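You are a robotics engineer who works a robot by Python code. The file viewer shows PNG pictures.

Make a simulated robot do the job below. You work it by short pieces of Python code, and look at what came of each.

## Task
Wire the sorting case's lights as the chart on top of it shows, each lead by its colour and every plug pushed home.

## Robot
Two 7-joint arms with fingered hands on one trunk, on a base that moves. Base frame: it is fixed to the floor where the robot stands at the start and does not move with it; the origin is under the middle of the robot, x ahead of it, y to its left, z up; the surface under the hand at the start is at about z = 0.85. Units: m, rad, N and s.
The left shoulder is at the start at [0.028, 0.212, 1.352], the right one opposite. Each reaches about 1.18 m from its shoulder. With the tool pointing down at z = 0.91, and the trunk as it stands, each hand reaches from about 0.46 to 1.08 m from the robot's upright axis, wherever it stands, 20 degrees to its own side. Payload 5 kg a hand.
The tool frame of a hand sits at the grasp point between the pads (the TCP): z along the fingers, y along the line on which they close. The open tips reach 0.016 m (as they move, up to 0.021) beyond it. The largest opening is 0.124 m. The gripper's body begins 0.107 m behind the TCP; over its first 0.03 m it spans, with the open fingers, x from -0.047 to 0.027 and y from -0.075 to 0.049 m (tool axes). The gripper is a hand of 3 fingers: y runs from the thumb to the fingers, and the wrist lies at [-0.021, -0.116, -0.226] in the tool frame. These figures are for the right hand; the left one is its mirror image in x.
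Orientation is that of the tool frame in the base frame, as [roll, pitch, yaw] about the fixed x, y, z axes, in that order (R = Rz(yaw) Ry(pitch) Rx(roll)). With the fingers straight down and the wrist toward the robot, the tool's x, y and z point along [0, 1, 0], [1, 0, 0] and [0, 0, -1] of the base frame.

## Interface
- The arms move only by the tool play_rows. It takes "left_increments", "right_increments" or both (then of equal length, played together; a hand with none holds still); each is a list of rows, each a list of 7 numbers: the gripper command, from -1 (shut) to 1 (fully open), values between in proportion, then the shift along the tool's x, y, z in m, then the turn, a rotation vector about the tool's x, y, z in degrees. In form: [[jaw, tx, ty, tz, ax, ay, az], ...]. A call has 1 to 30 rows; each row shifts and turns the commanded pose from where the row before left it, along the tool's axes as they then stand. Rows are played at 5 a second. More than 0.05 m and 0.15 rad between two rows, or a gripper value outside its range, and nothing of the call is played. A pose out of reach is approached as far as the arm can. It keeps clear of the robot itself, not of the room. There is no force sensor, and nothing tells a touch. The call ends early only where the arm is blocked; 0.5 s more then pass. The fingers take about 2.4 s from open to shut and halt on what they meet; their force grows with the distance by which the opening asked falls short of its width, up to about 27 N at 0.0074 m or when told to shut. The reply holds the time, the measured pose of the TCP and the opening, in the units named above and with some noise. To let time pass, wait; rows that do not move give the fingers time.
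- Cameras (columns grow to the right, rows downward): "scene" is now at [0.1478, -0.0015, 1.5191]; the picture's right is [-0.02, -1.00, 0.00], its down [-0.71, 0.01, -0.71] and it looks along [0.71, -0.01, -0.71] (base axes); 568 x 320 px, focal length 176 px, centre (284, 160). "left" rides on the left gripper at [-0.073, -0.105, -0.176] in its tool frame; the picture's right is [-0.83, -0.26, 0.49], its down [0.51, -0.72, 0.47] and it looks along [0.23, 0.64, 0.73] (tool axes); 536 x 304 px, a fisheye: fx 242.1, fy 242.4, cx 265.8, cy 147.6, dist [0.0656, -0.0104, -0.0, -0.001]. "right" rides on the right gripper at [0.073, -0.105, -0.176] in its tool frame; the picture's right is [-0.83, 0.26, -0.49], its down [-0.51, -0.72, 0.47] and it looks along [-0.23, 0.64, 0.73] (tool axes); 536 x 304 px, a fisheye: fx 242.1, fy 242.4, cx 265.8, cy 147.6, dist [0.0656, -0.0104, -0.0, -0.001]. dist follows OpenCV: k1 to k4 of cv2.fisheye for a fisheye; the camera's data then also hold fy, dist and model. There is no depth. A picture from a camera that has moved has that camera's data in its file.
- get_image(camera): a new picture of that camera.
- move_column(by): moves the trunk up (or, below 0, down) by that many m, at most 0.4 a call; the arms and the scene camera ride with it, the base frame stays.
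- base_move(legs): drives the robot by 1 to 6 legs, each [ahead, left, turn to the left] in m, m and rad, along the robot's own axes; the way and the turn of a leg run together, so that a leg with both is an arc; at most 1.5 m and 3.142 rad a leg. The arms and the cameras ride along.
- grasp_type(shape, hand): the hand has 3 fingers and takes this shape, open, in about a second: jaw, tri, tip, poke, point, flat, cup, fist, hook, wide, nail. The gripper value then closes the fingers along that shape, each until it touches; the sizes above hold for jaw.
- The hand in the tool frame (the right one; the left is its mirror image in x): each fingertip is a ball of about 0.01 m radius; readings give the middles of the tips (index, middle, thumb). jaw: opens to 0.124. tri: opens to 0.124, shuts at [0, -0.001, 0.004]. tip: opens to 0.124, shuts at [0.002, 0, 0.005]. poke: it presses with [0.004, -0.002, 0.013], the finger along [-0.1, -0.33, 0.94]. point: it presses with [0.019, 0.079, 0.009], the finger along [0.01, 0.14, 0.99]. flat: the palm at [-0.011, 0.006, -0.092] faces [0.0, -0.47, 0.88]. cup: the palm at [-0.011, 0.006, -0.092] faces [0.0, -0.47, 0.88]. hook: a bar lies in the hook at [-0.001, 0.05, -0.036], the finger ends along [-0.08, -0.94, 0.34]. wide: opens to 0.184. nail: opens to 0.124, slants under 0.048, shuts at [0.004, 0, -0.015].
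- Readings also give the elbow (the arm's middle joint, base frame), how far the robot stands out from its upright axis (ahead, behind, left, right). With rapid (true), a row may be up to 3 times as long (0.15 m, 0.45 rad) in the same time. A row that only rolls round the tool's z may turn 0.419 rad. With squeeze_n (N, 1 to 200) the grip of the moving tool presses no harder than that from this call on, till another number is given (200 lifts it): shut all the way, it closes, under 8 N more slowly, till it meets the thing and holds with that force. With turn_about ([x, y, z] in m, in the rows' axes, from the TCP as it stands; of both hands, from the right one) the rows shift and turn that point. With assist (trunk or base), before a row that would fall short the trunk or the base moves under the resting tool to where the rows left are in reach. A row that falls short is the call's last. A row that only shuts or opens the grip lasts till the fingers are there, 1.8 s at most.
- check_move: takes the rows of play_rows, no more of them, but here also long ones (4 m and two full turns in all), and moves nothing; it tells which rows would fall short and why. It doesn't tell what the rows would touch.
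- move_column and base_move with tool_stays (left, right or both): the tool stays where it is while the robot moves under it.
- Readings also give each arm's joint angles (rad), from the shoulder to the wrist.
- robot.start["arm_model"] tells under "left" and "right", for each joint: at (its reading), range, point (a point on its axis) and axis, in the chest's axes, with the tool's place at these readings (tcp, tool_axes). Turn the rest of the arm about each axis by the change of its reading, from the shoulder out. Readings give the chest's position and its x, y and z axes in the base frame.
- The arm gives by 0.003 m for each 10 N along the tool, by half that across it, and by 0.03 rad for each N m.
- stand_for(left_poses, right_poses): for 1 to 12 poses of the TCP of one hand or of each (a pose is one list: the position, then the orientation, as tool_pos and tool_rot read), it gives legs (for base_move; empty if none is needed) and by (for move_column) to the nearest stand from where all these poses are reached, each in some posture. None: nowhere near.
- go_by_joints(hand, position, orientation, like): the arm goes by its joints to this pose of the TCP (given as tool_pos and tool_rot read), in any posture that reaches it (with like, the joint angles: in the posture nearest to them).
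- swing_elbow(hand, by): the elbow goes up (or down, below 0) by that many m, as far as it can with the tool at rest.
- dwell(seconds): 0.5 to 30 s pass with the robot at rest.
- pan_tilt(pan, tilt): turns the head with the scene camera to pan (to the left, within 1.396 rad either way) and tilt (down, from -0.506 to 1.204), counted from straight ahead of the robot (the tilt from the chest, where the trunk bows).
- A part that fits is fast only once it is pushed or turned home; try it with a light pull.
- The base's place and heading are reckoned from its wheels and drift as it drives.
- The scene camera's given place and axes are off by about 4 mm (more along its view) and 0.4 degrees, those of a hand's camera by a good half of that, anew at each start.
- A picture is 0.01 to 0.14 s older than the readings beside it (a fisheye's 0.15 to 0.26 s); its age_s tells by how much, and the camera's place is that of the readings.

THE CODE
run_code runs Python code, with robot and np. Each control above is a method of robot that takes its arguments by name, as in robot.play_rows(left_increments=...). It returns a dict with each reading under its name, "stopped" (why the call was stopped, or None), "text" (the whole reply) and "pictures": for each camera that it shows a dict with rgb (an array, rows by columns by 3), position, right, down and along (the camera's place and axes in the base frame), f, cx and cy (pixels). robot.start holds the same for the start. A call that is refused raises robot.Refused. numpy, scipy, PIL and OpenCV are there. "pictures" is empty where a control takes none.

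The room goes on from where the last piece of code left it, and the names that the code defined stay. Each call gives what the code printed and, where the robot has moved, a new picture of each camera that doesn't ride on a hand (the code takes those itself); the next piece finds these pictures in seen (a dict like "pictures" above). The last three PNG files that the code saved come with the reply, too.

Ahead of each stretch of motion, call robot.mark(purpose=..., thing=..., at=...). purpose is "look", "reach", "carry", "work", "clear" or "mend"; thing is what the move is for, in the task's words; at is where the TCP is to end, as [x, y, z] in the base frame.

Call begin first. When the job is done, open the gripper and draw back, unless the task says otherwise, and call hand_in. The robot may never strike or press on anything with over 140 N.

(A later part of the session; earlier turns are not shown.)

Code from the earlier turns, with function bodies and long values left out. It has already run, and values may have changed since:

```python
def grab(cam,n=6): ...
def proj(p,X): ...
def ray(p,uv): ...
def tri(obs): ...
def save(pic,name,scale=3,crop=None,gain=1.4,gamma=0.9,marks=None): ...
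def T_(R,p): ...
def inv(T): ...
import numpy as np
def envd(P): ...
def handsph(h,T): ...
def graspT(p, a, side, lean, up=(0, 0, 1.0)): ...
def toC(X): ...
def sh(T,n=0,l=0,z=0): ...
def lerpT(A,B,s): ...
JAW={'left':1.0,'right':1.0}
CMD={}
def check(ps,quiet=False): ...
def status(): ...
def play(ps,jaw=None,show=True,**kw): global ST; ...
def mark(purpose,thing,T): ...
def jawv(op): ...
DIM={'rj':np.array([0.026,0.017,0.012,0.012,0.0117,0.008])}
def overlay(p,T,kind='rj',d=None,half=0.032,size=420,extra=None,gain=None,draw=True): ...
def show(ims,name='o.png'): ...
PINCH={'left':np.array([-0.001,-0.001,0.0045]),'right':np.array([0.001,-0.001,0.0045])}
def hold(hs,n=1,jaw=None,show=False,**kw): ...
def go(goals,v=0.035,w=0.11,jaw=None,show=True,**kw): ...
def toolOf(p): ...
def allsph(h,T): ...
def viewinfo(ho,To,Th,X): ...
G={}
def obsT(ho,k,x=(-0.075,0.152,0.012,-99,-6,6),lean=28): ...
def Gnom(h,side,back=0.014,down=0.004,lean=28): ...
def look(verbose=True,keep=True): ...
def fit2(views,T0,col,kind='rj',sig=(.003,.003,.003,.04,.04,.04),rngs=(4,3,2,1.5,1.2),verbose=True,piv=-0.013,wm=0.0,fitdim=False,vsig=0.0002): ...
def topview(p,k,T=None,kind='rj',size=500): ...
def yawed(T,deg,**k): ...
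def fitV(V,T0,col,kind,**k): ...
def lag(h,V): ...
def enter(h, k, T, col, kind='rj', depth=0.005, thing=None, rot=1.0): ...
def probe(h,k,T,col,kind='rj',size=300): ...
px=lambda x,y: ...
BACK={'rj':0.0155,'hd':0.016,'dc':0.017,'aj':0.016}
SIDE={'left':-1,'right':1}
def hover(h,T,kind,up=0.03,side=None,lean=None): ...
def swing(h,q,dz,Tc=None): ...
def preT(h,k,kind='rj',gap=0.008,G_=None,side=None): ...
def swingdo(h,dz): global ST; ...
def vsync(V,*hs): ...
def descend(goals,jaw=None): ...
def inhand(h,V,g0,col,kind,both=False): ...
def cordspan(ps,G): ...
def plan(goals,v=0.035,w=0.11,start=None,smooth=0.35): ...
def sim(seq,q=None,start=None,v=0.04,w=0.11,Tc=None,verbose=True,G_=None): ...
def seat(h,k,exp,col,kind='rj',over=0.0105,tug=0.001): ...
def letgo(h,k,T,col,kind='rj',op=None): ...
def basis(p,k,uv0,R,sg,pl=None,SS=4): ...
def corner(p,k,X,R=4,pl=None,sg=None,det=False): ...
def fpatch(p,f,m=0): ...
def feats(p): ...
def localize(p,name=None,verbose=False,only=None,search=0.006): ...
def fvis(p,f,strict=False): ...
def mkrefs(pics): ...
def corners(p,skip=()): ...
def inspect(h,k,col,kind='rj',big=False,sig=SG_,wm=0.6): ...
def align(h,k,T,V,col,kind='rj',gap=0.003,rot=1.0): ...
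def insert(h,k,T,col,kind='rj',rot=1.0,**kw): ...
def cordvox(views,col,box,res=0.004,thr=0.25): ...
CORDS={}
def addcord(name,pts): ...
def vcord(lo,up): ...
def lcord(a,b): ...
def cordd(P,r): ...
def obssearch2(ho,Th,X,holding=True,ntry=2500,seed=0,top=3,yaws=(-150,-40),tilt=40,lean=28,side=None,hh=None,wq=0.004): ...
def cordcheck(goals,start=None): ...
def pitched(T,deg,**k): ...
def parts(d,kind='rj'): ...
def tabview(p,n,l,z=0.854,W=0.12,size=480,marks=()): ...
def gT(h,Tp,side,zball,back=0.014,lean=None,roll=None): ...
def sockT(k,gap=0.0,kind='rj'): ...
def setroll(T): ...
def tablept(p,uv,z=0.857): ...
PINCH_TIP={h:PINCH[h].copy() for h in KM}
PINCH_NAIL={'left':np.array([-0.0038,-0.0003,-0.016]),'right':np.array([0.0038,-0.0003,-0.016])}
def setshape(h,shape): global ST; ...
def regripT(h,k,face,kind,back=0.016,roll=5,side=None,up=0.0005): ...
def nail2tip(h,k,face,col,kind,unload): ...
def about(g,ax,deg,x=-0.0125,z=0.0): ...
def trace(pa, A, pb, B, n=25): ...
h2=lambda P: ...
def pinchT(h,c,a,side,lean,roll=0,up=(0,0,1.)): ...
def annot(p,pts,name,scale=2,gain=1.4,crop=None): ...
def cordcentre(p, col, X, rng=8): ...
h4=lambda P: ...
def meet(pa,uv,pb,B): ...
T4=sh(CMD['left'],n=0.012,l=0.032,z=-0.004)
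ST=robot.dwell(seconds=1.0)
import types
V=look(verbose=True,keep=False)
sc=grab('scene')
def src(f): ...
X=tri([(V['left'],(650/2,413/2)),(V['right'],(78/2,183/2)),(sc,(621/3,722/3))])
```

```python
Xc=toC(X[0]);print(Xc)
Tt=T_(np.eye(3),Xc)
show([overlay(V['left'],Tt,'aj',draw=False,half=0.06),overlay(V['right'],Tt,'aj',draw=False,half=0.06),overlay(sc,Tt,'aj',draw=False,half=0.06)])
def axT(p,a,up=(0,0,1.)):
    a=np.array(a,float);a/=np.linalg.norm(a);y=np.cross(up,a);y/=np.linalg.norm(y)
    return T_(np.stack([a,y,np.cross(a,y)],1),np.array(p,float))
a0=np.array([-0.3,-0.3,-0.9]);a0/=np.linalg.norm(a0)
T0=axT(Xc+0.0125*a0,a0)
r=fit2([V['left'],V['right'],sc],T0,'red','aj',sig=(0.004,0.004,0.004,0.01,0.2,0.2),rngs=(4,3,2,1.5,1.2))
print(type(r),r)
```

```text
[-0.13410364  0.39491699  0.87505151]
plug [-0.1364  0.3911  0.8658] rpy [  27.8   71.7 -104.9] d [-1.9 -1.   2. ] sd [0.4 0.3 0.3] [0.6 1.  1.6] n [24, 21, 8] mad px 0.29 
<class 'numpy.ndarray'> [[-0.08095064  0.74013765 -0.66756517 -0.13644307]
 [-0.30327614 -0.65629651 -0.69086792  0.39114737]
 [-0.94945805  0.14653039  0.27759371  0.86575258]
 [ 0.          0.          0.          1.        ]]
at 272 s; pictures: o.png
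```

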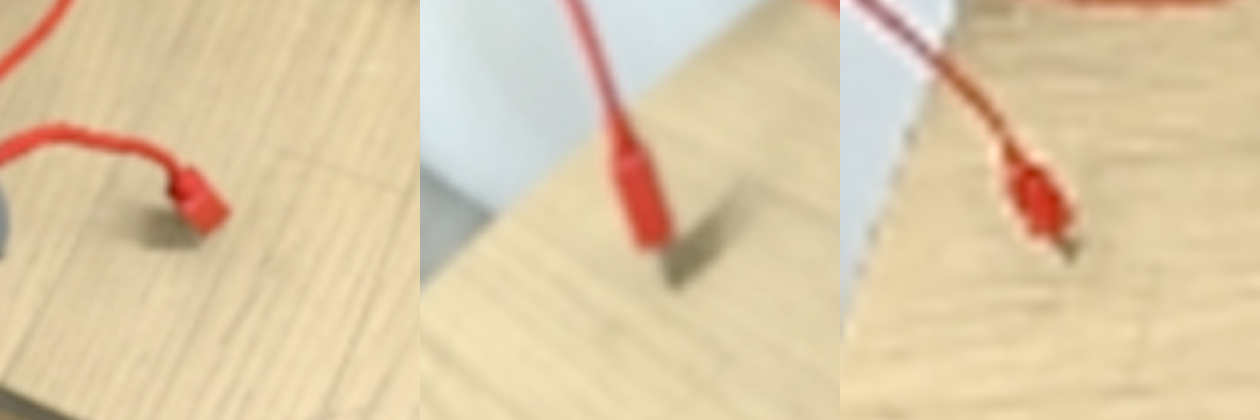

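```python
Tr=r.copy()
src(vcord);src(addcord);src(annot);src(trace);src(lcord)
print({k:v.shape for k,v in CORDS.items()})
pc=vcord('L2','Din');print(type(pc),np.array(pc).round(3) if pc is not None else None)
Tg=Tr@inv(Gnom('right',1))
c=(Tr@np.array([-0.016,0,0,1]))[:3]
Tg=pinchT('right',c,Tr[:3,0],1,28,0,up=Tr[:3,2]);print(Tg.round(3))
Th=Tg@T_(np.eye(3),(0,0,-0.045))
W1=sh(lerpT(CMD['right'],Th,0.7),n=-0.06,z=0.02)
goals={'right':[W1,Th,Tg]}
sim([goals]);cordcheck(goals)
print(cordd(*allsph('right',Tg)))
```

```text
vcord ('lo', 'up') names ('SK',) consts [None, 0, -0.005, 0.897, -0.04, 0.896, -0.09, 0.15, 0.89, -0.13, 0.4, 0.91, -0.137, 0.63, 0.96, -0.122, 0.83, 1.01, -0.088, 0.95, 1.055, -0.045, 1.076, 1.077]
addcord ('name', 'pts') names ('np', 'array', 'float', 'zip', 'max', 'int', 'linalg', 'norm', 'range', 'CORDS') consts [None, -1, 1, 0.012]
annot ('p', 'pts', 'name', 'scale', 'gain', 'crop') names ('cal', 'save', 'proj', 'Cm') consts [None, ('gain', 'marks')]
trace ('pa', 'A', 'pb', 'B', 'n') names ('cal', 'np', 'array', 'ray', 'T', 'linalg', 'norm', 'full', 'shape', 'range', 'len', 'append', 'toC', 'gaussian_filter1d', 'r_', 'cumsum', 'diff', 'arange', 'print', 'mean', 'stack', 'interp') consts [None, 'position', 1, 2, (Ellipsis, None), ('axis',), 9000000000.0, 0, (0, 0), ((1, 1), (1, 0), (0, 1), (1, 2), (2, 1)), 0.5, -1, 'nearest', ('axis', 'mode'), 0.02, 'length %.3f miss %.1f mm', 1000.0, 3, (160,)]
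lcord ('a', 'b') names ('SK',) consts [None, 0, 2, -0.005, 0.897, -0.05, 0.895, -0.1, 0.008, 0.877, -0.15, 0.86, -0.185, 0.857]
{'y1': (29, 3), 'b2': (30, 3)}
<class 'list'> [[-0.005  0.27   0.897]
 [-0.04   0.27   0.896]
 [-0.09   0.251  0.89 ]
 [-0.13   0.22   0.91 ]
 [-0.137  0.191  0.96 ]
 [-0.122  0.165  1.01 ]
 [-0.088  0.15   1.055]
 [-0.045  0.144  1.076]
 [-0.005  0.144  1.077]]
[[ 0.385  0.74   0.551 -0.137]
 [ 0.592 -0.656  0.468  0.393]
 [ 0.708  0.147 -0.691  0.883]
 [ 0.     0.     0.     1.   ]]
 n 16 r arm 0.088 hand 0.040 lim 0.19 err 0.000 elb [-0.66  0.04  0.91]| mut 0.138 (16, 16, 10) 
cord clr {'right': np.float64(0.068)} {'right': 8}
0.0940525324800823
at 272 s; pictures: none, as the robot has not moved
```

```python
pa=trace(V['left'],np.array([(588,240),(620,246),(660,240),(700,222),(728,190),(738,150),(728,105),(700,60),(665,10)])/2,V['right'],np.array([(250,138),(225,160),(200,180),(178,188),(195,178),(240,140),(290,82),(340,30),(385,5)])/2)
print(np.round(pa,3))
Gr=inv(Tg)@Tr
Tpre=preT('right','BZin','aj',0.012,G_=Gr)
To=obsT('left','BZin')
print(Tpre.round(3),To.round(3))
```

```text
length 0.319 miss 1.9 mm
[[-0.027  0.268  0.899]
 [-0.046  0.27   0.898]
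 [-0.066  0.267  0.9  ]
 [-0.085  0.263  0.906]
 [-0.102  0.259  0.915]
 [-0.118  0.254  0.926]
 [-0.131  0.246  0.938]
 [-0.139  0.234  0.952]
 [-0.142  0.22   0.966]
 [-0.139  0.205  0.979]
 [-0.131  0.193  0.993]
 [-0.12   0.184  1.007]
 [-0.108  0.177  1.021]
 [-0.094  0.171  1.035]
 [-0.081  0.165  1.048]
 [-0.069  0.156  1.062]
 [-0.059  0.141  1.068]]
[[-0.883 -0.     0.469 -0.043]
 [-0.     1.    -0.     0.234]
 [-0.469  0.    -0.883  1.081]
 [ 0.     0.     0.     1.   ]] [[-0.184  0.982  0.037 -0.079]
 [ 0.91   0.156  0.385  0.385]
 [ 0.373  0.105 -0.922  1.089]
 [ 0.     0.     0.     1.   ]]
at 272 s; pictures: none, as the robot has not moved
```

```python
addcord('y1',np.vstack([[-0.005,0.27,0.897],pa[:-1],[-0.04,0.146,1.076],[-0.005,0.144,1.077]]))
def atp(T,p):
    T=T.copy();T[:3,3]=p;return T
Tpre=preT('right','BZin','aj',0.015,G_=Gr)
M1=atp(lerpT(Tg,Tpre,0.12),(-0.15,0.385,0.92))
M2=atp(lerpT(Tg,Tpre,0.6),(-0.15,0.32,1.02))
M3=atp(lerpT(Tg,Tpre,0.97),(-0.09,0.25,1.085))
L1_=sh(CMD['left'],n=-0.01,l=0.03,z=0.06)
L2_=atp(lerpT(L1_,To,0.6),(-0.1,0.48,1.11))
for sw in (0,0.06,0.12):
    print(sw)
    seq=[{'right':[W1,Th]}]+([{'swing':('right',sw)}] if sw else [])+[{'right':[Tg]},{'right':[M1,M2,M3,Tpre],'left':[L1_,L2_,To]}]
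    sim(seq)
```

```text
0
 n 15 r arm 0.111 hand 0.071 lim 0.22 err 0.000 elb [-0.68  0.03  0.9 ]| mut 0.151 (15, 16, 16) 
 n 2 r arm 0.088 hand 0.040 lim 0.19 err 0.000 elb [-0.66  0.04  0.91]| mut 0.138 (2, 16, 10) 
 n 30 r arm 0.088 hand 0.040 lim 0.19 err 0.000 elb [-0.38 -0.25  1.28]| l arm 0.147 hand 0.030 lim 0.42 err 0.000 elb [-0.42  0.68  1.35]| mut -0.005 (26, 10, 12) 
0.06
 n 15 r arm 0.111 hand 0.071 lim 0.22 err 0.000 elb [-0.68  0.03  0.9 ]| mut 0.151 (15, 16, 16) 
 n 2 r arm 0.076 hand 0.040 lim 0.37 err 0.000 elb [-0.53 -0.05  0.97]| mut 0.138 (2, 16, 10) 
 n 30 r arm 0.076 hand 0.040 lim 0.00 err 0.038 elb [-0.4  -0.08  1.58]| l arm 0.147 hand 0.030 lim 0.42 err 0.000 elb [-0.42  0.68  1.35]| mut -0.007 (27, 10, 11) 
0.12
 n 15 r arm 0.111 hand 0.071 lim 0.22 err 0.000 elb [-0.68  0.03  0.9 ]| mut 0.151 (15, 16, 16) 
 n 2 r arm 0.083 hand 0.040 lim 0.41 err 0.000 elb [-0.47 -0.08  1.02]| mut 0.138 (2, 16, 10) 
 n 30 r arm 0.083 hand 0.040 lim 0.02 err 0.000 elb [-0.4  -0.1   1.57]| l arm 0.147 hand 0.030 lim 0.42 err 0.000 elb [-0.42  0.68  1.35]| mut -0.005 (26, 10, 12)
at 272 s; pictures: none, as the robot has not moved
```

```python
mark('reach','the red lead',Tg)
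go({'right':[W1,Th]},v=0.04,w=0.11,jaw={'right':jawv(0.036)},show=False)
robot.dwell(seconds=0.5)
V=look();vsync(V,'right')
Tr2=fit2([V['left'],V['right']],Tr,'red','aj',sig=(0.003,0.003,0.003,0.2,0.05,0.05),rngs=(4,3,2,1.5,1.2))
show([overlay(V['left'],Tr2,'aj'),overlay(V['right'],Tr2,'aj'),overlay(V['right'],Tr2,'aj',draw=False)])
save(V['right'],'r.png',scale=2);status()
```

```text
left SUP DATA cBZin ctl1 ctl2 ctl3 tSUP | dropped  [ 0.  -0.2 -0.4  0.1  0.1 -0.1] e 0.9
right SCAN Aout Bin Bout Cin SUP cPOWER cDATA ctl1 ctl2 ctl3 tSCAN tBUZZ | dropped  [-1.2  0.3  0.3 -0.4 -1.7  0.4] e 0.8
sync right [ 0.2 -1.8  1. ] [-0.06 -0.01  0.16]; 
plug [-0.1325  0.3893  0.8642] rpy [   4.6   72.4 -111.3] d [ 1.7  4.4 -1.8] sd [0.6 0.3 0.3] [2.2 0.8 1.1] n [23, 33] mad px 0.10 
t 276.0
 left at [-0.1071  0.4636  0.9937] off [-1.4 -1.7 -1.2] mm [-0.   0.1  0.1] deg open 0.0000 clr 0.147/0.050 q [ 1.54  1.23 -1.57  1.52  2.21 -0.83 -0.62] tips [[-5.3, 8.9, 6.3], [-0.8, -10.8, 4.7]]
 right at [-0.1618  0.369   0.9159] off [ 0.1 -0.8  0.3] mm [-0.1 -0.1  0. ] deg open 0.0342 clr 0.104/0.073 q [ 0.7  -0.04 -1.11  1.67 -0.54 -1.34  1.99] tips [[1.9, 27.4, 4.9], [-0.3, -28.8, 4.5]]
at 277 s; pictures: scene, o.png, r.png
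```

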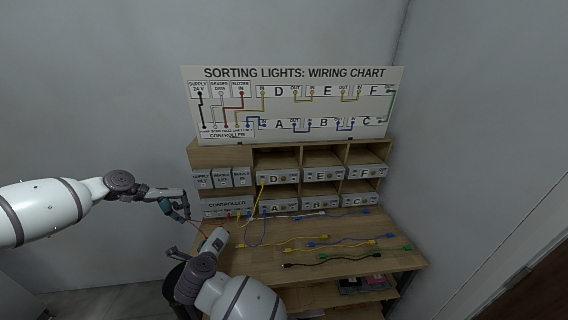

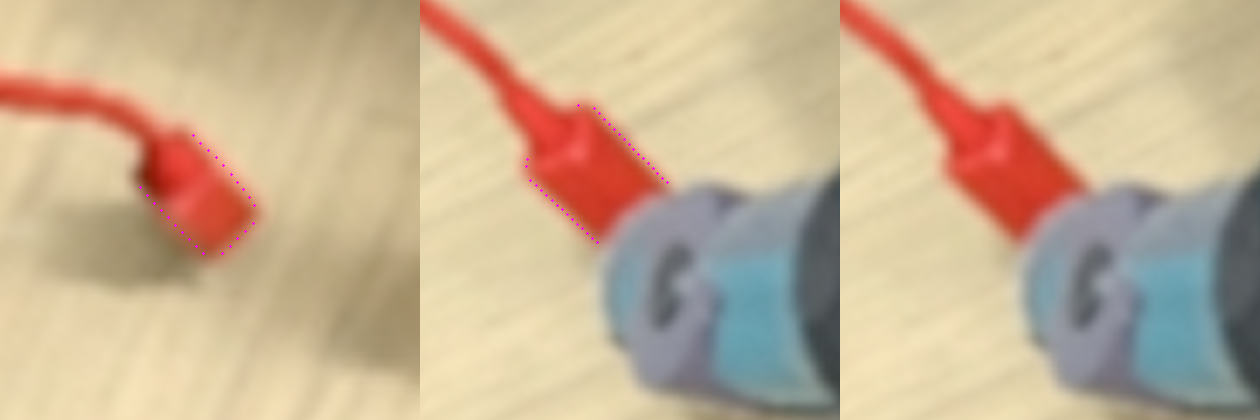

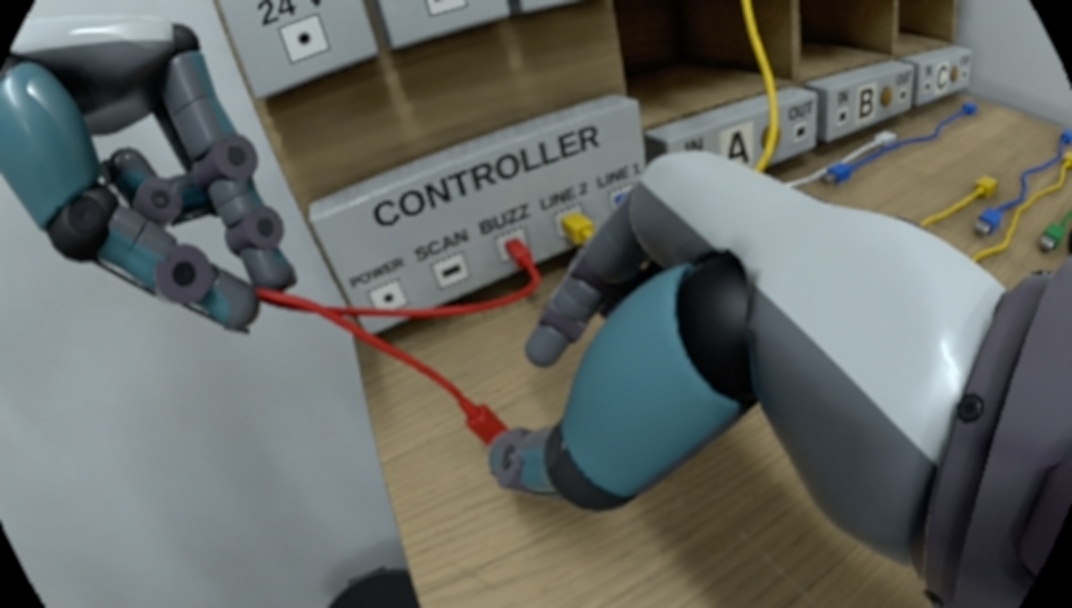

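```python
print(Tr2.round(3))
c=(Tr2@np.array([-0.016,0,0,1]))[:3]
Tg=pinchT('right',c,Tr2[:3,0],1,28,0,up=Tr2[:3,2]);print(Tg.round(3))
go({'right':[Tg@T_(np.eye(3),(0,0,-0.018)),Tg]},v=0.015,w=0.08,jaw={'right':jawv(0.030)},show=False)
V=look();vsync(V,'right')
Tr3=fit2([V['left'],V['right']],Tr2,'red','aj',sig=(0.002,0.002,0.002,0.1,0.03,0.03),rngs=(3,2,1.5,1.2))
g=inv(toolOf(V['right']))@Tr3
print('pinch point in tool',((g@np.array([-0.016,0,0,1]))[:3]*1000).round(1),g.round(3))
show([overlay(V['left'],Tr3,'aj'),overlay(V['left'],Tr3,'aj',draw=False),overlay(V['right'],Tr3,'aj')])
status()
```

```text
[[-0.11   0.901 -0.42  -0.133]
 [-0.282 -0.433 -0.856  0.389]
 [-0.953  0.024  0.302  0.864]
 [ 0.     0.     0.     1.   ]]
[[ 0.294  0.901  0.319 -0.132]
 [ 0.651 -0.433  0.624  0.39 ]
 [ 0.7    0.024 -0.714  0.882]
 [ 0.     0.     0.     1.   ]]
left SUP DATA cBZin ctl1 ctl2 ctl3 tSUP | dropped  [ 0.1 -0.3 -0.4  0.1  0.1 -0. ] e 0.9
right POWER SCAN Bin A Ai ctl1 tSCAN tBUZZ | dropped  [ 0.5 -1.1 -1.1  0.2 -0.1  0. ] e 0.7
sync right [-0.5 -0.3  0.6] [ 0.04 -0.27 -0.36]; 
plug [-0.1326  0.3895  0.8649] rpy [   0.3   72.8 -116.1] d [-0.7  0.2  0.2] sd [0.4 0.3 0.2] [1.8 0.6 0.7] n [25, 49] mad px 0.13 
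pinch point in tool [ 1.5 -0.4  4.8] [[-0.878 -0.03  -0.478 -0.013]
 [-0.03   1.    -0.007 -0.001]
 [ 0.478  0.008 -0.878  0.012]
 [ 0.     0.     0.     1.   ]]
t 278.4
 left at [-0.1071  0.4638  0.9936] off [-1.4 -1.5 -1.3] mm [-0.   0.1  0.1] deg open 0.0000 clr 0.148/0.051 q [ 1.54  1.23 -1.57  1.52  2.21 -0.83 -0.62] tips [[-5.3, 8.9, 6.3], [-0.8, -10.8, 4.7]]
 right at [-0.1317  0.3906  0.8814] off [ 0.3  1.  -1.3] mm [ 0. -0. -0.] deg open 0.0313 clr 0.072/0.045 q [ 0.78  0.02 -1.07  1.57 -0.18 -1.08  1.81] tips [[1.3, 26.2, 4.9], [-0.1, -27.4, 3.8]]
at 278 s; pictures: scene, o.png
```

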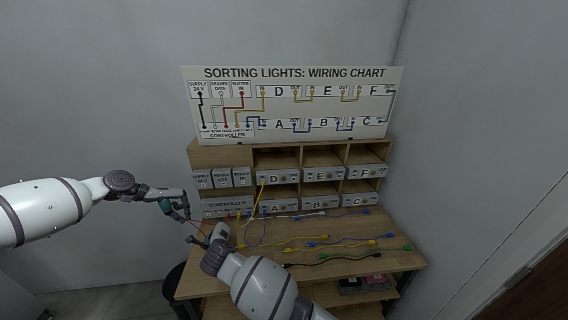

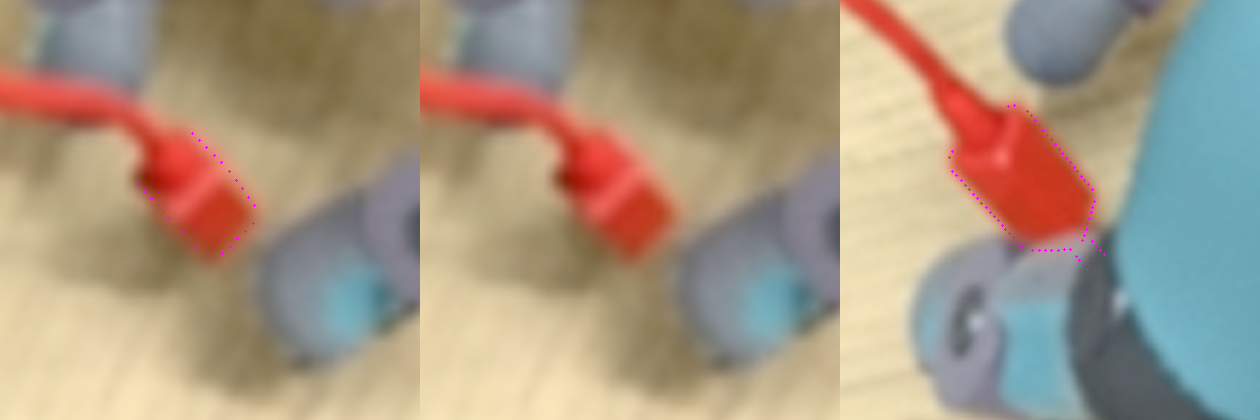

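```python
hold(['right'],1,jaw={'right':-1},squeeze_n=16)
V=look(verbose=False);
Tr4=fit2([V['left'],V['right']],Tr3,'red','aj',sig=(0.002,0.002,0.002,0.1,0.08,0.08),rngs=(3,2,1.5,1.2))
g=inv(toolOf(V['right']))@Tr4
print('pinch point in tool',((g@np.array([-0.016,0,0,1]))[:3]*1000).round(1),g.round(3))
show([overlay(V['left'],Tr4,'aj'),overlay(V['left'],Tr4,'aj',draw=False),overlay(V['right'],Tr4,'aj')])
status()
```

```text
plug [-0.1291  0.3866  0.8655] rpy [   8.1   70.  -101.4] d [-0.2  3.3  0.7] sd [0.5 0.4 0.3] [2.7 1.2 1.8] n [10, 18] mad px 0.08 
pinch point in tool [1.4 3.  2.6] [[-0.895  0.094 -0.437 -0.013]
 [ 0.056  0.994  0.098  0.004]
 [ 0.443  0.063 -0.894  0.01 ]
 [ 0.     0.     0.     1.   ]]
t 280.3
 left at [-0.1071  0.4635  0.9937] off [-1.4 -1.8 -1.2] mm [-0.   0.1  0.1] deg open 0.0000 clr 0.148/0.051 q [ 1.54  1.23 -1.57  1.52  2.21 -0.83 -0.62] tips [[-5.3, 8.9, 6.3], [-0.8, -10.8, 4.7]]
 right at [-0.1315  0.3899  0.8816] off [ 0.6  0.3 -1.1] mm [ 0.   0.1 -0. ] deg open 0.0115 clr 0.072/0.045 q [ 0.78  0.02 -1.07  1.57 -0.18 -1.08  1.81] tips [[2.3, 14.6, 5.8], [0.0, -11.1, 2.0]]
at 280 s; pictures: scene, o.png
```

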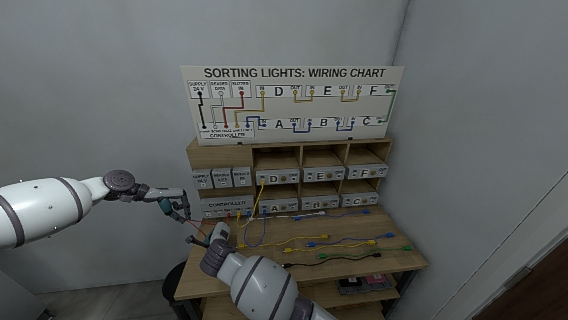

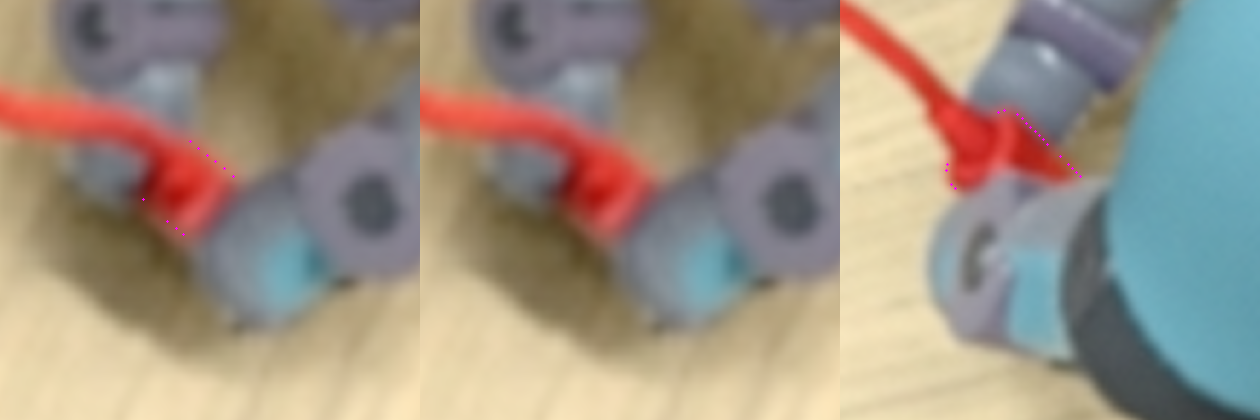

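```python
G['right']=g.copy()
Gr=inv(T_(np.eye(3),(0,0,0)))@g
Tpre=preT('right','BZin','aj',0.015,G_=Gnom('right',1,back=0.016,down=0.0))
print(Tpre.round(3), preT('right','BZin','aj',0.015,G_=g).round(3))
Tg=CMD['right'].copy()
Gm=g.copy();Gm[:3,:3]=Gnom('right',1)[:3,:3]
Tpre=preT('right','BZin','aj',0.018,G_=Gm)
M1=atp(lerpT(Tg,Tpre,0.10),(-0.145,0.38,0.915))
M2=atp(lerpT(Tg,Tpre,0.6),(-0.15,0.31,1.02))
M3=atp(lerpT(Tg,Tpre,0.97),(-0.09,0.24,1.083))
To=obsT('left','BZin')
L1_=sh(CMD['left'],n=-0.01,l=0.03,z=0.06)
for dl in (0,0.01,0.02):
    To_=sh(To,l=dl)
    L2_=atp(lerpT(L1_,To_,0.8),(-0.1,0.5,1.11))
    sim([{'right':[M1,M2,M3,Tpre],'left':[L1_,L2_,To_]}])
    print(viewinfo('left',To_,Tpre,np.array([-0.01,0.233,1.077])))
cordcheck({'right':[M1,M2,M3,Tpre],'left':[L1_,L2_,To_]})
```

```text
[[-0.883  0.     0.469 -0.046]
 [ 0.     1.     0.     0.234]
 [-0.469  0.    -0.883  1.081]
 [ 0.     0.     0.     1.   ]] [[-0.895  0.056  0.443 -0.045]
 [ 0.094  0.994  0.063  0.23 ]
 [-0.437  0.098 -0.894  1.079]
 [ 0.     0.     0.     1.   ]]
 n 28 r arm 0.073 hand 0.045 lim 0.42 err 0.000 elb [-0.38 -0.25  1.36]| l arm 0.147 hand 0.030 lim 0.42 err 0.000 elb [-0.42  0.68  1.35]| mut 0.001 (24, 10, 12) 
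{'uv': array([383.83059899,  40.91275959]), 'free': np.float64(40.912757873535156), 'los': np.float64(-0.006839107215369025), 'dist': np.float64(0.2146649894687099), 'dir': array([-0.76941665,  0.00658505,  0.63871328])}
 n 28 r arm 0.073 hand 0.045 lim 0.42 err 0.000 elb [-0.38 -0.25  1.36]| l arm 0.147 hand 0.030 lim 0.43 err 0.000 elb [-0.43  0.69  1.35]| mut 0.007 (24, 10, 12) 
{'uv': array([392.93041598,  32.88815835]), 'free': np.float64(32.88815689086914), 'los': np.float64(-0.007927693592024956), 'dist': np.float64(0.2149635534437385), 'dir': array([-0.76834801,  0.05309542,  0.63782617])}
 n 28 r arm 0.073 hand 0.045 lim 0.42 err 0.000 elb [-0.38 -0.25  1.36]| l arm 0.147 hand 0.030 lim 0.44 err 0.000 elb [-0.43  0.69  1.35]| mut 0.009 (24, 10, 13) 
{'uv': array([402.06448086,  24.83716048]), 'free': np.float64(24.837160110473633), 'los': np.float64(-0.007620222656869326), 'dist': np.float64(0.215725753944022), 'dir': array([-0.76563329,  0.09926298,  0.6355726 ])}
cord clr {'right': np.float64(0.035), 'left': np.float64(0.18)} {'right': 28, 'left': 28}
at 280 s; pictures: none, as the robot has not moved
```

```python
To_=sh(To,l=0.008);L2_=atp(lerpT(L1_,To_,0.8),(-0.1,0.51,1.11))
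mark('clear','the red lead',L1_)
hold(['left'],1,jaw={'left':jawv(0.03)})
mark('carry','the red lead',Tpre)
go({'right':[M1,M2,M3,Tpre],'left':[L1_,L2_,To_]},v=0.035,w=0.11,show=False)
G['right']=g.copy()
res=inspect('right','BZin','red','aj',big=True,sig=(0.003,0.002,0.002,0.05,0.15,0.1))
status()
```

```text
left cSUP cDATA Ai ctl1 tSCAN | dropped  [ 0.3  0.6 -0.1 -0.2  0.1 -0.1] e 0.5
right Ai | dropped  [ 0.   0.6 -0.3 -0.2 -0.  -0.1] e 0.5
sync left [-2.5  0.5 -0.7] [ 0.12 -0.19 -0.22]; sync right [ 0.2 -1.2 -3.8] [-0.26 -0.03  0.21]; 
plug [-0.0336  0.2322  1.0719] rpy [-5.   0.8  6. ] d [-1.8  0.1 -0.6] sd [0.5 0.6 0.7] [1.7 3.8 3.5] n [15, 15] mad px 0.10 
tip-socket [-19.67   0.77  -5.16] in hand [-10.7   4.4   9.9]
t 287.4
 left at [-0.0803  0.3932  1.0884] off [ 1.2 -0.2  0.3] mm [ 0. -0.  0.] deg open 0.0296 clr 0.166/0.032 q [ 1.79  0.96 -1.69  1.96  0.69 -1.59  1.22] tips [[-0.7, 25.6, 5.4], [-0.4, -25.2, 3.5]]
 right at [-0.0464  0.229   1.0756] off [1.3 1.2 0. ] mm [ 0.   0.  -0.1] deg open 0.0115 clr 0.089/0.054 q [ 1.83  0.35 -1.75  1.53  1.55 -0.61 -0.64] tips [[2.3, 14.6, 5.8], [1.1, -12.0, 2.7]]
at 288 s; pictures: scene, o.png, l.png
```

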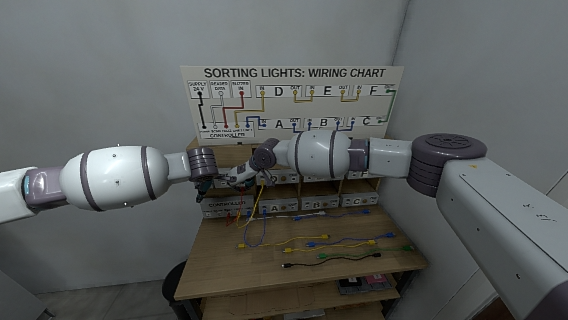

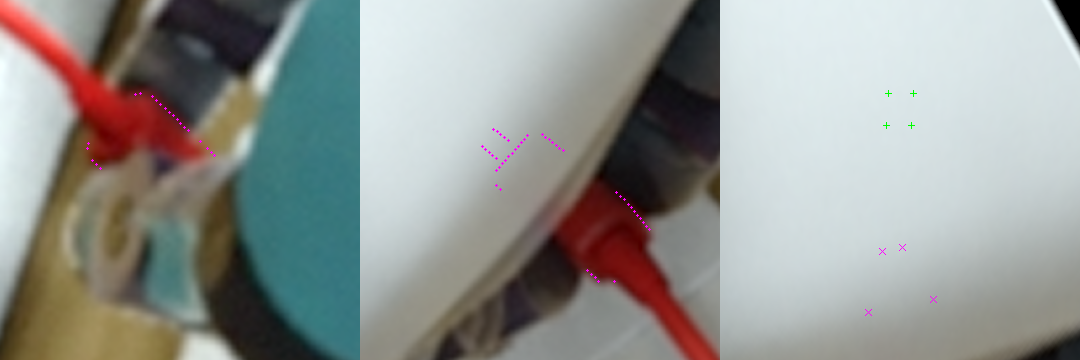

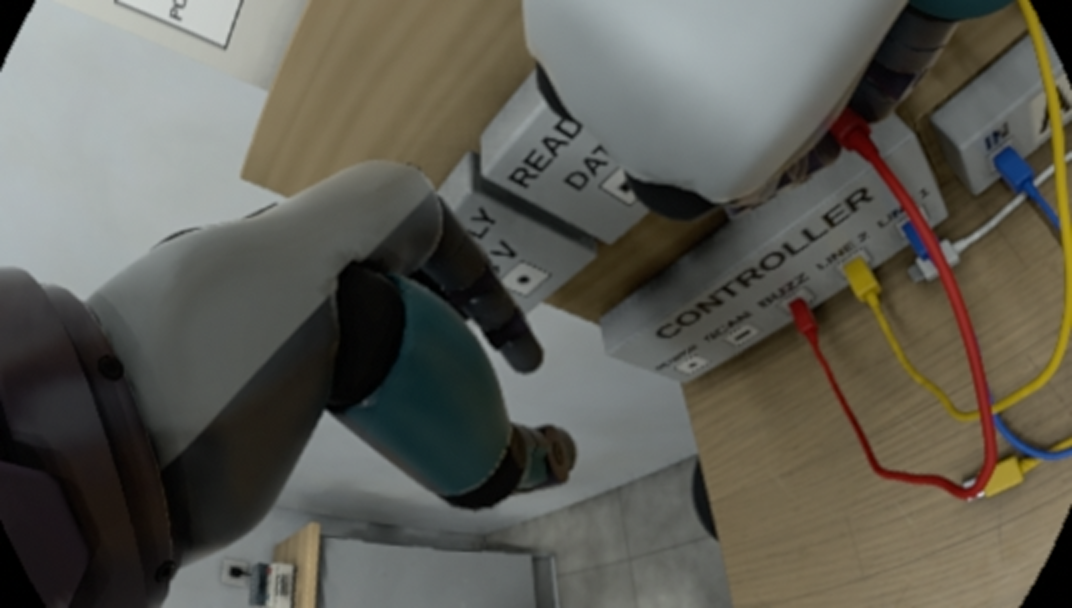

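```python
Th_=CMD['right'].copy()
Xs=np.array([-0.005,0.233,1.077])
best=[]
for dn in (-0.04,-0.02,0,):
  for dl in (0,0.02,0.04,0.06):
    for dz in (0,-0.02,-0.04,-0.06,-0.08):
      for yw in (0,-15,-30):
        T=yawed(sh(CMD['left'],n=dn,l=dl,z=dz),yw)
        vi=viewinfo('left',T,Th_,Xs);vi2=viewinfo('left',T,sh(Th_,n=0.016,z=0.005),Xs)
        P,rr=allsph('left',T);P2,r2=allsph('right',Th_)
        mut=(np.linalg.norm(P[:,None]-P2[None],axis=2)-rr[:,None]-r2[None]).min()
        env=(envd(P)-rr).min()
        if vi['free']>25 and min(vi['los'],vi2['los'])>0.006 and mut>0.01 and env>0.015:
            best.append((np.linalg.norm([dn,dl,dz])+abs(yw)*0.001,dn,dl,dz,yw,vi['los'],vi2['los'],mut,env,vi['dist'],*vi['uv'],*vi['dir']))
best.sort()
for b in best[:14]:print(np.round(b,3))
save(V['right'],'r.png',scale=2) if False else None
print(type(res),len(res))
```

```text
<class 'tuple'> 2
at 288 s; pictures: none, as the robot has not moved
```

```python
T,V=res if isinstance(res[0],np.ndarray) else res[::-1]
save(V['right'],'r.png',scale=2)
best=[]
for dn in (-0.06,-0.03,0,):
  for dl in (-0.02,0,0.02,0.04,0.06):
    for dz in (0,-0.02,-0.04,-0.06,-0.08):
      for yw in (15,0,-15,-30):
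        T_o=yawed(sh(CMD['left'],n=dn,l=dl,z=dz),yw)
        vi=viewinfo('left',T_o,Th_,Xs);vi2=viewinfo('left',T_o,sh(Th_,n=0.016,z=0.005),Xs)
        P,rr=allsph('left',T_o);P2,r2=allsph('right',Th_)
        mut=(np.linalg.norm(P[:,None]-P2[None],axis=2)-rr[:,None]-r2[None]).min()
        env=(envd(P)-rr).min()
        if vi['free']>15 and min(vi['los'],vi2['los'])>0.0 and mut>0.005 and env>0.01:
            best.append((np.linalg.norm([dn,dl,dz])+abs(yw)*0.001,dn,dl,dz,yw,vi['los'],vi2['los'],mut,env,vi['dist'],*vi['uv'],*vi['dir'],cordd(P,rr)))
best.sort()
np.set_printoptions(linewidth=200,suppress=True)
for b in best[:24]:print(np.round(b,3))
print(Th_.round(3))
for k in ('XHI',):print(k,globals().get(k))
```

```text
[  0.028   0.     -0.02   -0.02    0.      0.      0.008   0.029   0.03    0.208 356.537  31.438  -0.826  -0.048   0.562   0.153]
[  0.041  -0.03   -0.02   -0.02    0.      0.006   0.007   0.041   0.06    0.234 344.315  16.817  -0.865  -0.043   0.501   0.164]
[  0.043   0.     -0.02   -0.02  -15.      0.001   0.004   0.036   0.035   0.239 324.159  33.765  -0.868   0.083   0.489   0.17 ]
[  0.045   0.     -0.02   -0.04    0.      0.007   0.007   0.03    0.03    0.198 340.731  16.065  -0.87   -0.05    0.49    0.139]
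[  0.051  -0.03   -0.02    0.    -15.      0.      0.005   0.048   0.067   0.275 324.48   37.492  -0.864   0.072   0.498   0.18 ]
[  0.056  -0.03   -0.02   -0.02  -15.      0.004   0.004   0.043   0.065   0.266 311.485  26.834  -0.895   0.075   0.44    0.167]
[  0.056  -0.03   -0.02   -0.02   15.      0.004   0.01    0.009   0.057   0.2   383.082  17.292  -0.798  -0.148   0.584   0.14 ]
[  0.06    0.     -0.02   -0.04  -15.      0.005   0.003   0.031   0.035   0.23  309.035  21.317  -0.903   0.086   0.421   0.157]
[  0.063  -0.06   -0.02    0.      0.      0.005   0.007   0.055   0.091   0.27  346.943  17.379  -0.861  -0.037   0.508   0.177]
[  0.066  -0.03   -0.02    0.    -30.      0.      0.      0.046   0.073   0.303 296.268  51.991  -0.872   0.191   0.451   0.181]
[  0.069  -0.03   -0.02   -0.04  -15.      0.007   0.003   0.039   0.065   0.257 297.332  15.668  -0.923   0.077   0.377   0.154]
[  0.075  -0.06    0.      0.    -15.      0.002   0.002   0.076   0.096   0.303 323.543  17.675  -0.883   0.131   0.451   0.195]
[  0.078  -0.06   -0.02    0.    -15.      0.003   0.004   0.058   0.096   0.301 313.332  31.043  -0.888   0.066   0.454   0.18 ]
[  0.081  -0.06   -0.02   -0.02  -15.      0.007   0.003   0.057   0.095   0.293 301.039  21.321  -0.914   0.068   0.399   0.167]
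[  0.093  -0.06   -0.02    0.    -30.      0.003   0.      0.056   0.103   0.33  285.197  50.178  -0.893   0.176   0.415   0.177]
[[-0.883  0.001  0.47  -0.048]
 [ 0.004  1.     0.005  0.228]
 [-0.47   0.006 -0.883  1.076]
 [ 0.     0.     0.     1.   ]]
XHI (-0.072, 0.162, 0.03, -96, -2, 6.3)
at 288 s; pictures: r.png
```

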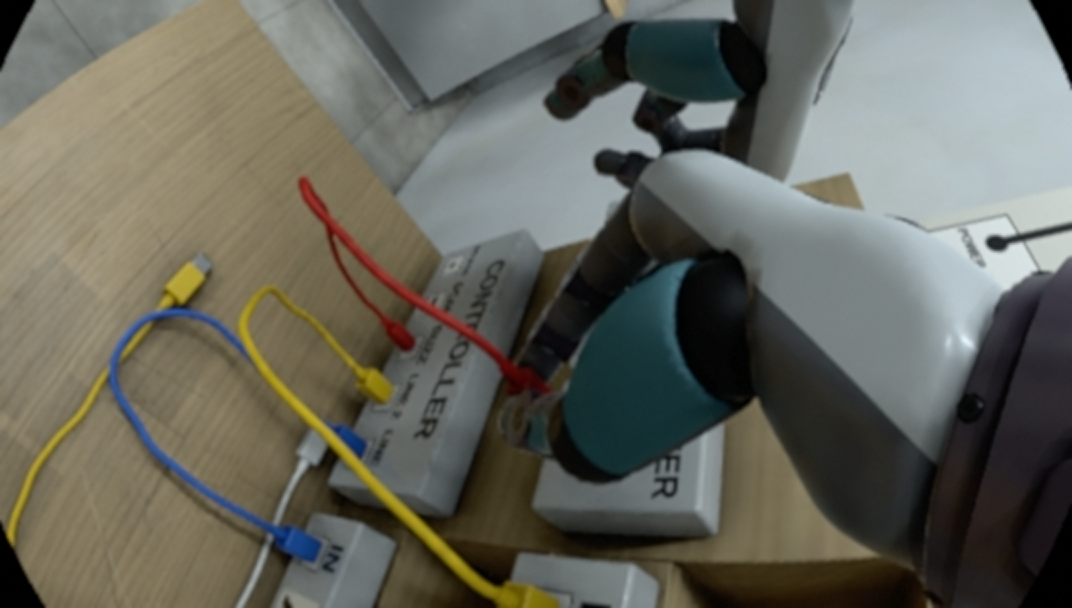

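```python
Tn=sh(CMD['right'],n=0.010,z=0.003,l=0.001)
mark('carry','the red lead',Tn)
go({'right':[Tn],'left':[sh(CMD['left'],l=-0.02,z=-0.032)]},v=0.015,show=False)
res=inspect('right','BZin','red','aj',big=True,sig=(0.003,0.002,0.002,0.05,0.15,0.1))
T,V=res if isinstance(res[0],np.ndarray) else res[::-1]
status()
```

```text
left cDATA cDATA cBZin cBZin A Ai ctl1 | dropped  [-0.1  0.9 -0.3 -0.3 -0.  -0.3] e 0.8
right Ai | dropped  [ 0.4  0.1  0.2  0.   0.1 -0.1] e 0.4
sync left [0.4 0.3 1. ] [-0.01 -0.01 -0.01]; sync right [0.4 0.7 0.3] [0.16 0.01 0.04]; 
plug [-0.0227  0.2317  1.0763] rpy [-3.6 -2.9  0.7] d [-1.4 -1.  -0.4] sd [0.6 0.3 0.4] [1.6 2.  0.4] n [40, 16] mad px 0.12 
tip-socket [-8.77 -0.99  0.18] in hand [-11.7   2.3   9.1]
t 288.9
 left at [-0.0803  0.3734  1.0567] off [ 0.7 -0.4 -0.5] mm [0. 0. 0.] deg open 0.0296 clr 0.151/0.029 q [ 1.74  0.92 -1.69  1.95  0.66 -1.59  1.26] tips [[-0.7, 25.6, 5.4], [-0.4, -25.2, 3.5]]
 right at [-0.038   0.2298  1.0791] off [-0.6  0.4  0.2] mm [ 0.   0.1 -0. ] deg open 0.0115 clr 0.078/0.043 q [ 1.82  0.34 -1.73  1.49  1.57 -0.62 -0.68] tips [[2.3, 14.6, 5.8], [1.1, -12.0, 2.7]]
at 289 s; pictures: scene, o.png, l.png
```

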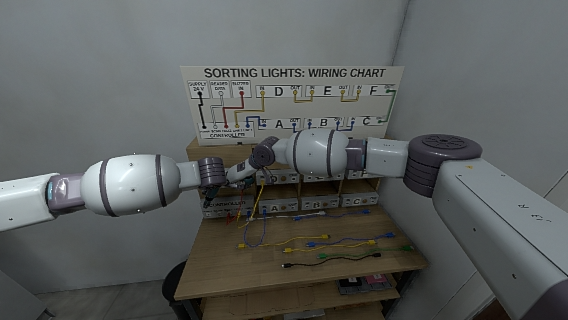

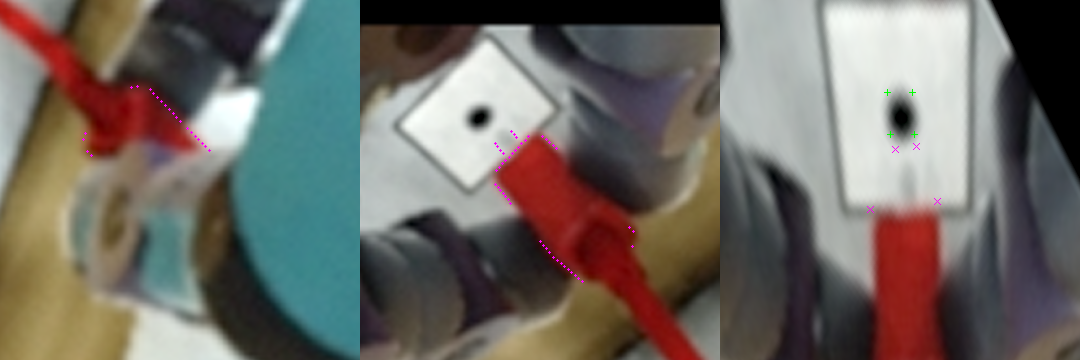

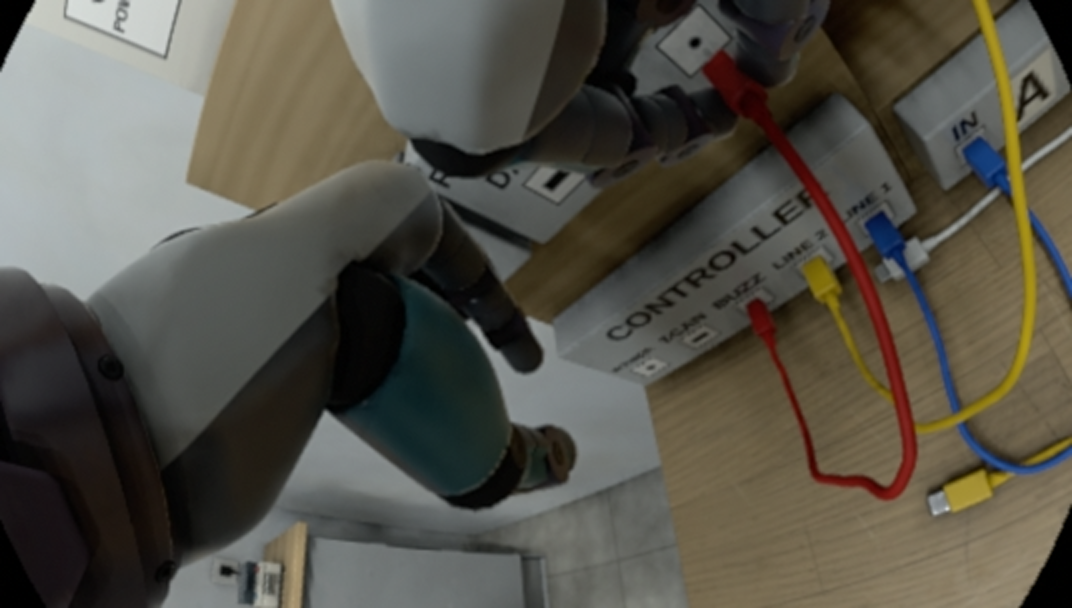

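```python
align('right','BZin',T,V,'red','aj',gap=0.0025,rot=0.5)
res=inspect('right','BZin','red','aj',big=False,sig=(0.002,0.0015,0.0015,0.05,0.05,0.05))
T,V=res if isinstance(res[0],np.ndarray) else res[::-1]
show([overlay(V['left'],T,'aj',half=0.025,draw=False,size=500),overlay(V['left'],T,'aj',half=0.025,size=500),topview(V['left'],'BZin',T,'aj')],'o2.png')
status()
```

```text
left DATA A Ai ctl1 | dropped  [-0.4  0.9 -0.5 -0.2  0.1 -0.1] e 0.7
right Ai | dropped  [ 0.1  0.5 -0.2 -0.1 -0.  -0.1] e 0.4
sync left [-0.2  0.2  0.3] [0.01 0.   0.02]; sync right [-0.2 -0.4  0.6] [-0.05  0.15 -0.24]; 
plug [-0.0173  0.2323  1.077 ] rpy [-2.5 -0.4  0.8] d [-0.5 -0.2  0.2] sd [0.6 0.2 0.4] [1.6 1.5 0.5] n [34, 16] mad px 0.12 
tip-socket [-3.27 -0.44  0.26] in hand [-11.2   2.1   8.9]
t 290.3
 left at [-0.0806  0.3735  1.0569] off [ 0.6 -0.5 -0.6] mm [0. 0. 0.] deg open 0.0296 clr 0.152/0.029 q [ 1.74  0.92 -1.69  1.95  0.66 -1.59  1.26] tips [[-0.7, 25.6, 5.4], [-0.4, -25.2, 3.5]]
 right at [-0.0307  0.2305  1.08  ] off [0.5 0.4 0. ] mm [ 0. -0.  0.] deg open 0.0114 clr 0.068/0.036 q [ 1.81  0.33 -1.72  1.46  1.65 -0.62 -0.74] tips [[3.7, 14.2, 4.6], [1.1, -12.0, 2.7]]
at 291 s; pictures: scene, o.png, o2.png
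```

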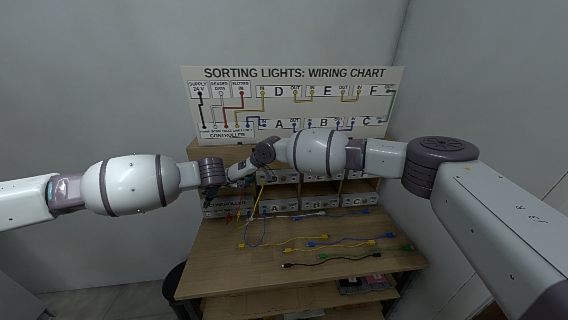

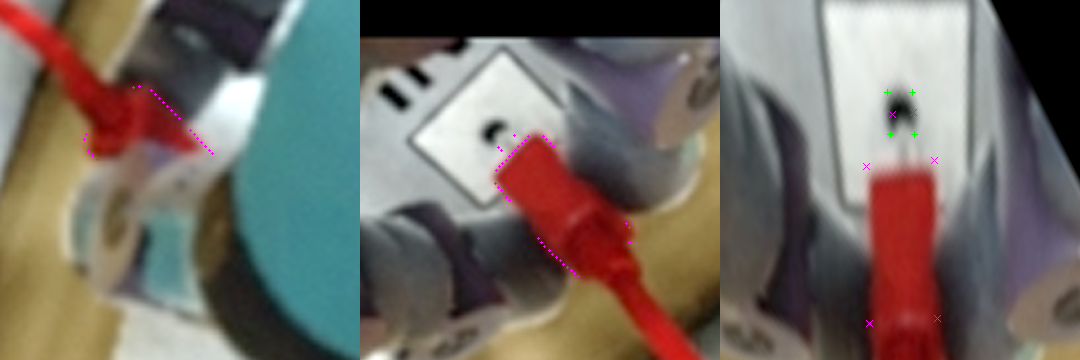

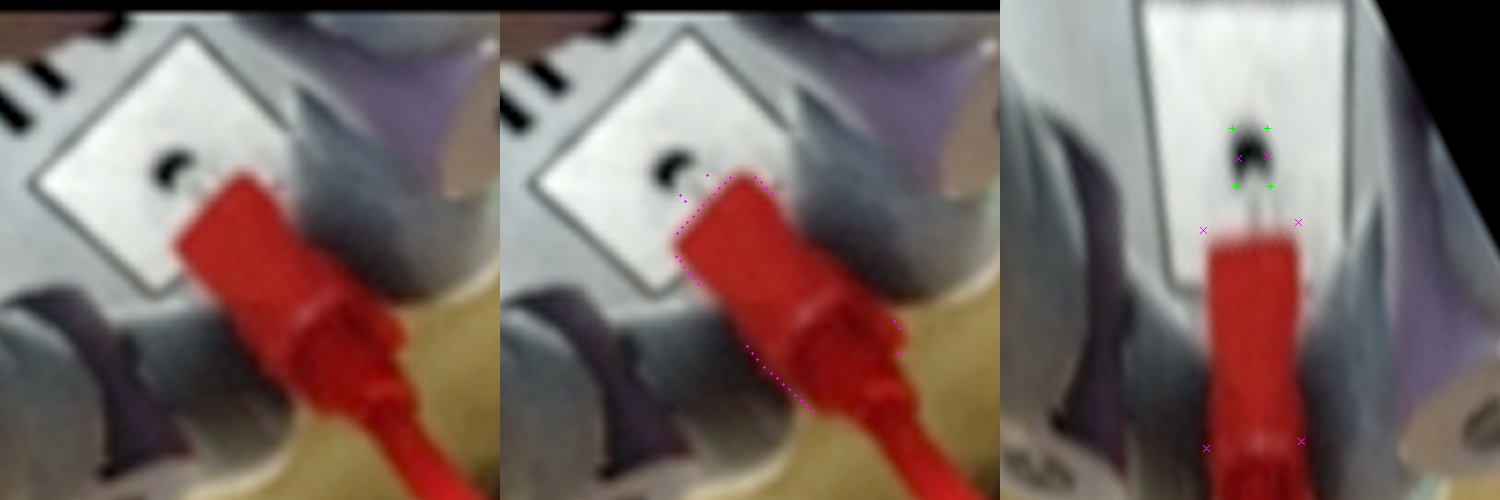

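```python
out=enter('right','BZin',T,'red','aj',depth=0.007,rot=0.5)
print(type(out),len(out))
V=look(verbose=False,keep=False)
T=out[0] if isinstance(out[0],np.ndarray) else out[1]
show([overlay(V['left'],T,'aj',half=0.025,draw=False,size=500),overlay(V['right'],T,'aj',half=0.025,size=500),topview(V['left'],'BZin',T,'aj')],'o2.png')
status()
```

```text
entered [ 4.28 -0.13  0.83] rpy [-1.  -3.2  0.1] lag [-2.8 -0.  -0.4]
<class 'tuple'> 3
t 291.9
 left at [-0.0808  0.3734  1.057 ] off [ 0.4 -0.5 -0.5] mm [0. 0. 0.] deg open 0.0296 clr 0.152/0.030 q [ 1.74  0.92 -1.69  1.95  0.66 -1.59  1.26] tips [[-0.7, 25.6, 5.4], [-0.4, -25.2, 3.5]]
 right at [-0.0224  0.2312  1.0795] off [-1.4  0.5 -0.3] mm [-0.1  0.1 -0.1] deg open 0.0115 clr 0.059/0.026 q [ 1.79  0.33 -1.7   1.43  1.67 -0.62 -0.77] tips [[3.7, 14.2, 4.6], [1.1, -12.0, 2.7]]
at 292 s; pictures: scene, o2.png
```

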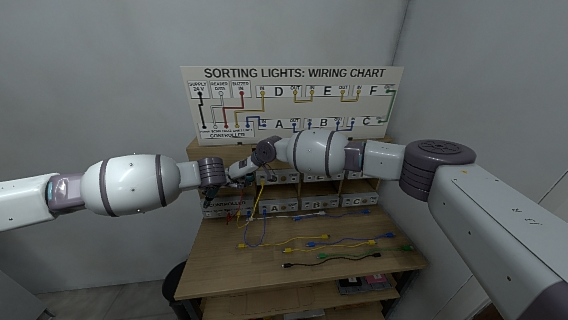

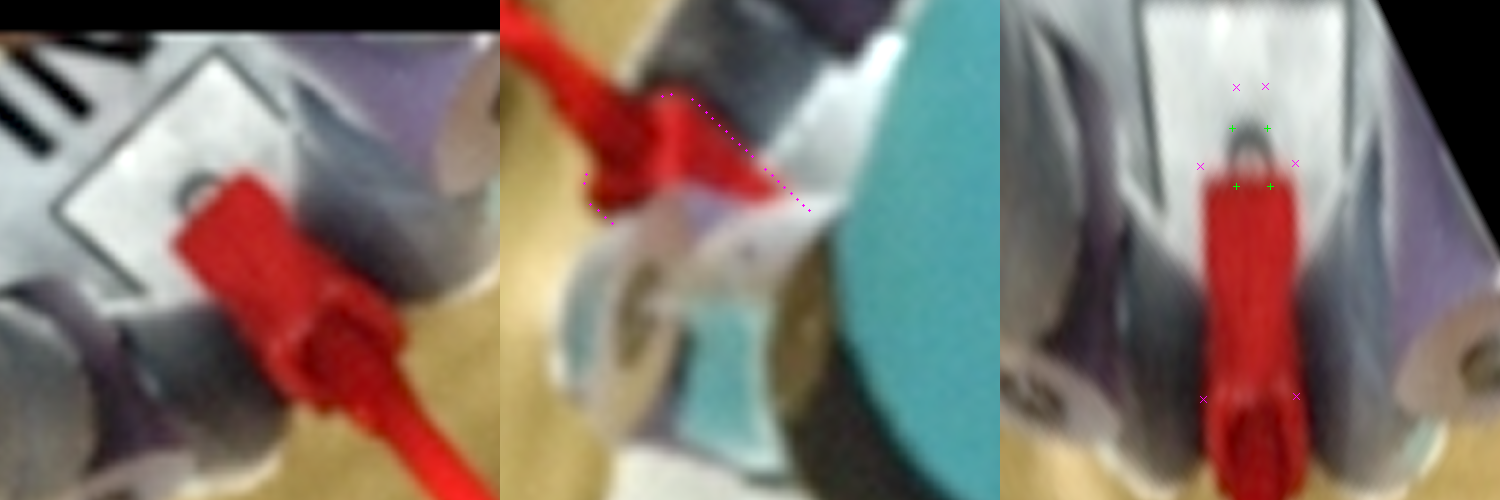

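```python
print([type(o) for o in out])
mark('work','the red lead',sh(CMD['right'],n=0.015))
go({'right':[sh(CMD['right'],n=0.014,z=-0.0015)]},v=0.003,show=False,squeeze_n=200)
pr=probe('right','BZin',sh(T,n=0.009),'red','aj',size=450)
print([type(o) for o in pr])
show([o for o in pr if isinstance(o,np.ndarray) and o.ndim==3])
```

```text
[<class 'numpy.ndarray'>, <class 'dict'>, <class 'numpy.ndarray'>]
face [-1.2 -0.3  0.6] rpy [-1.6 -3.2 -1.8] lag [-6.8  0.9  1.2] read [-5.5  1.   0.9] inhand [-10.4   1.    7.4]
[<class 'numpy.ndarray'>, <class 'numpy.ndarray'>, <class 'dict'>]
at 294 s; pictures: scene, o.png
```

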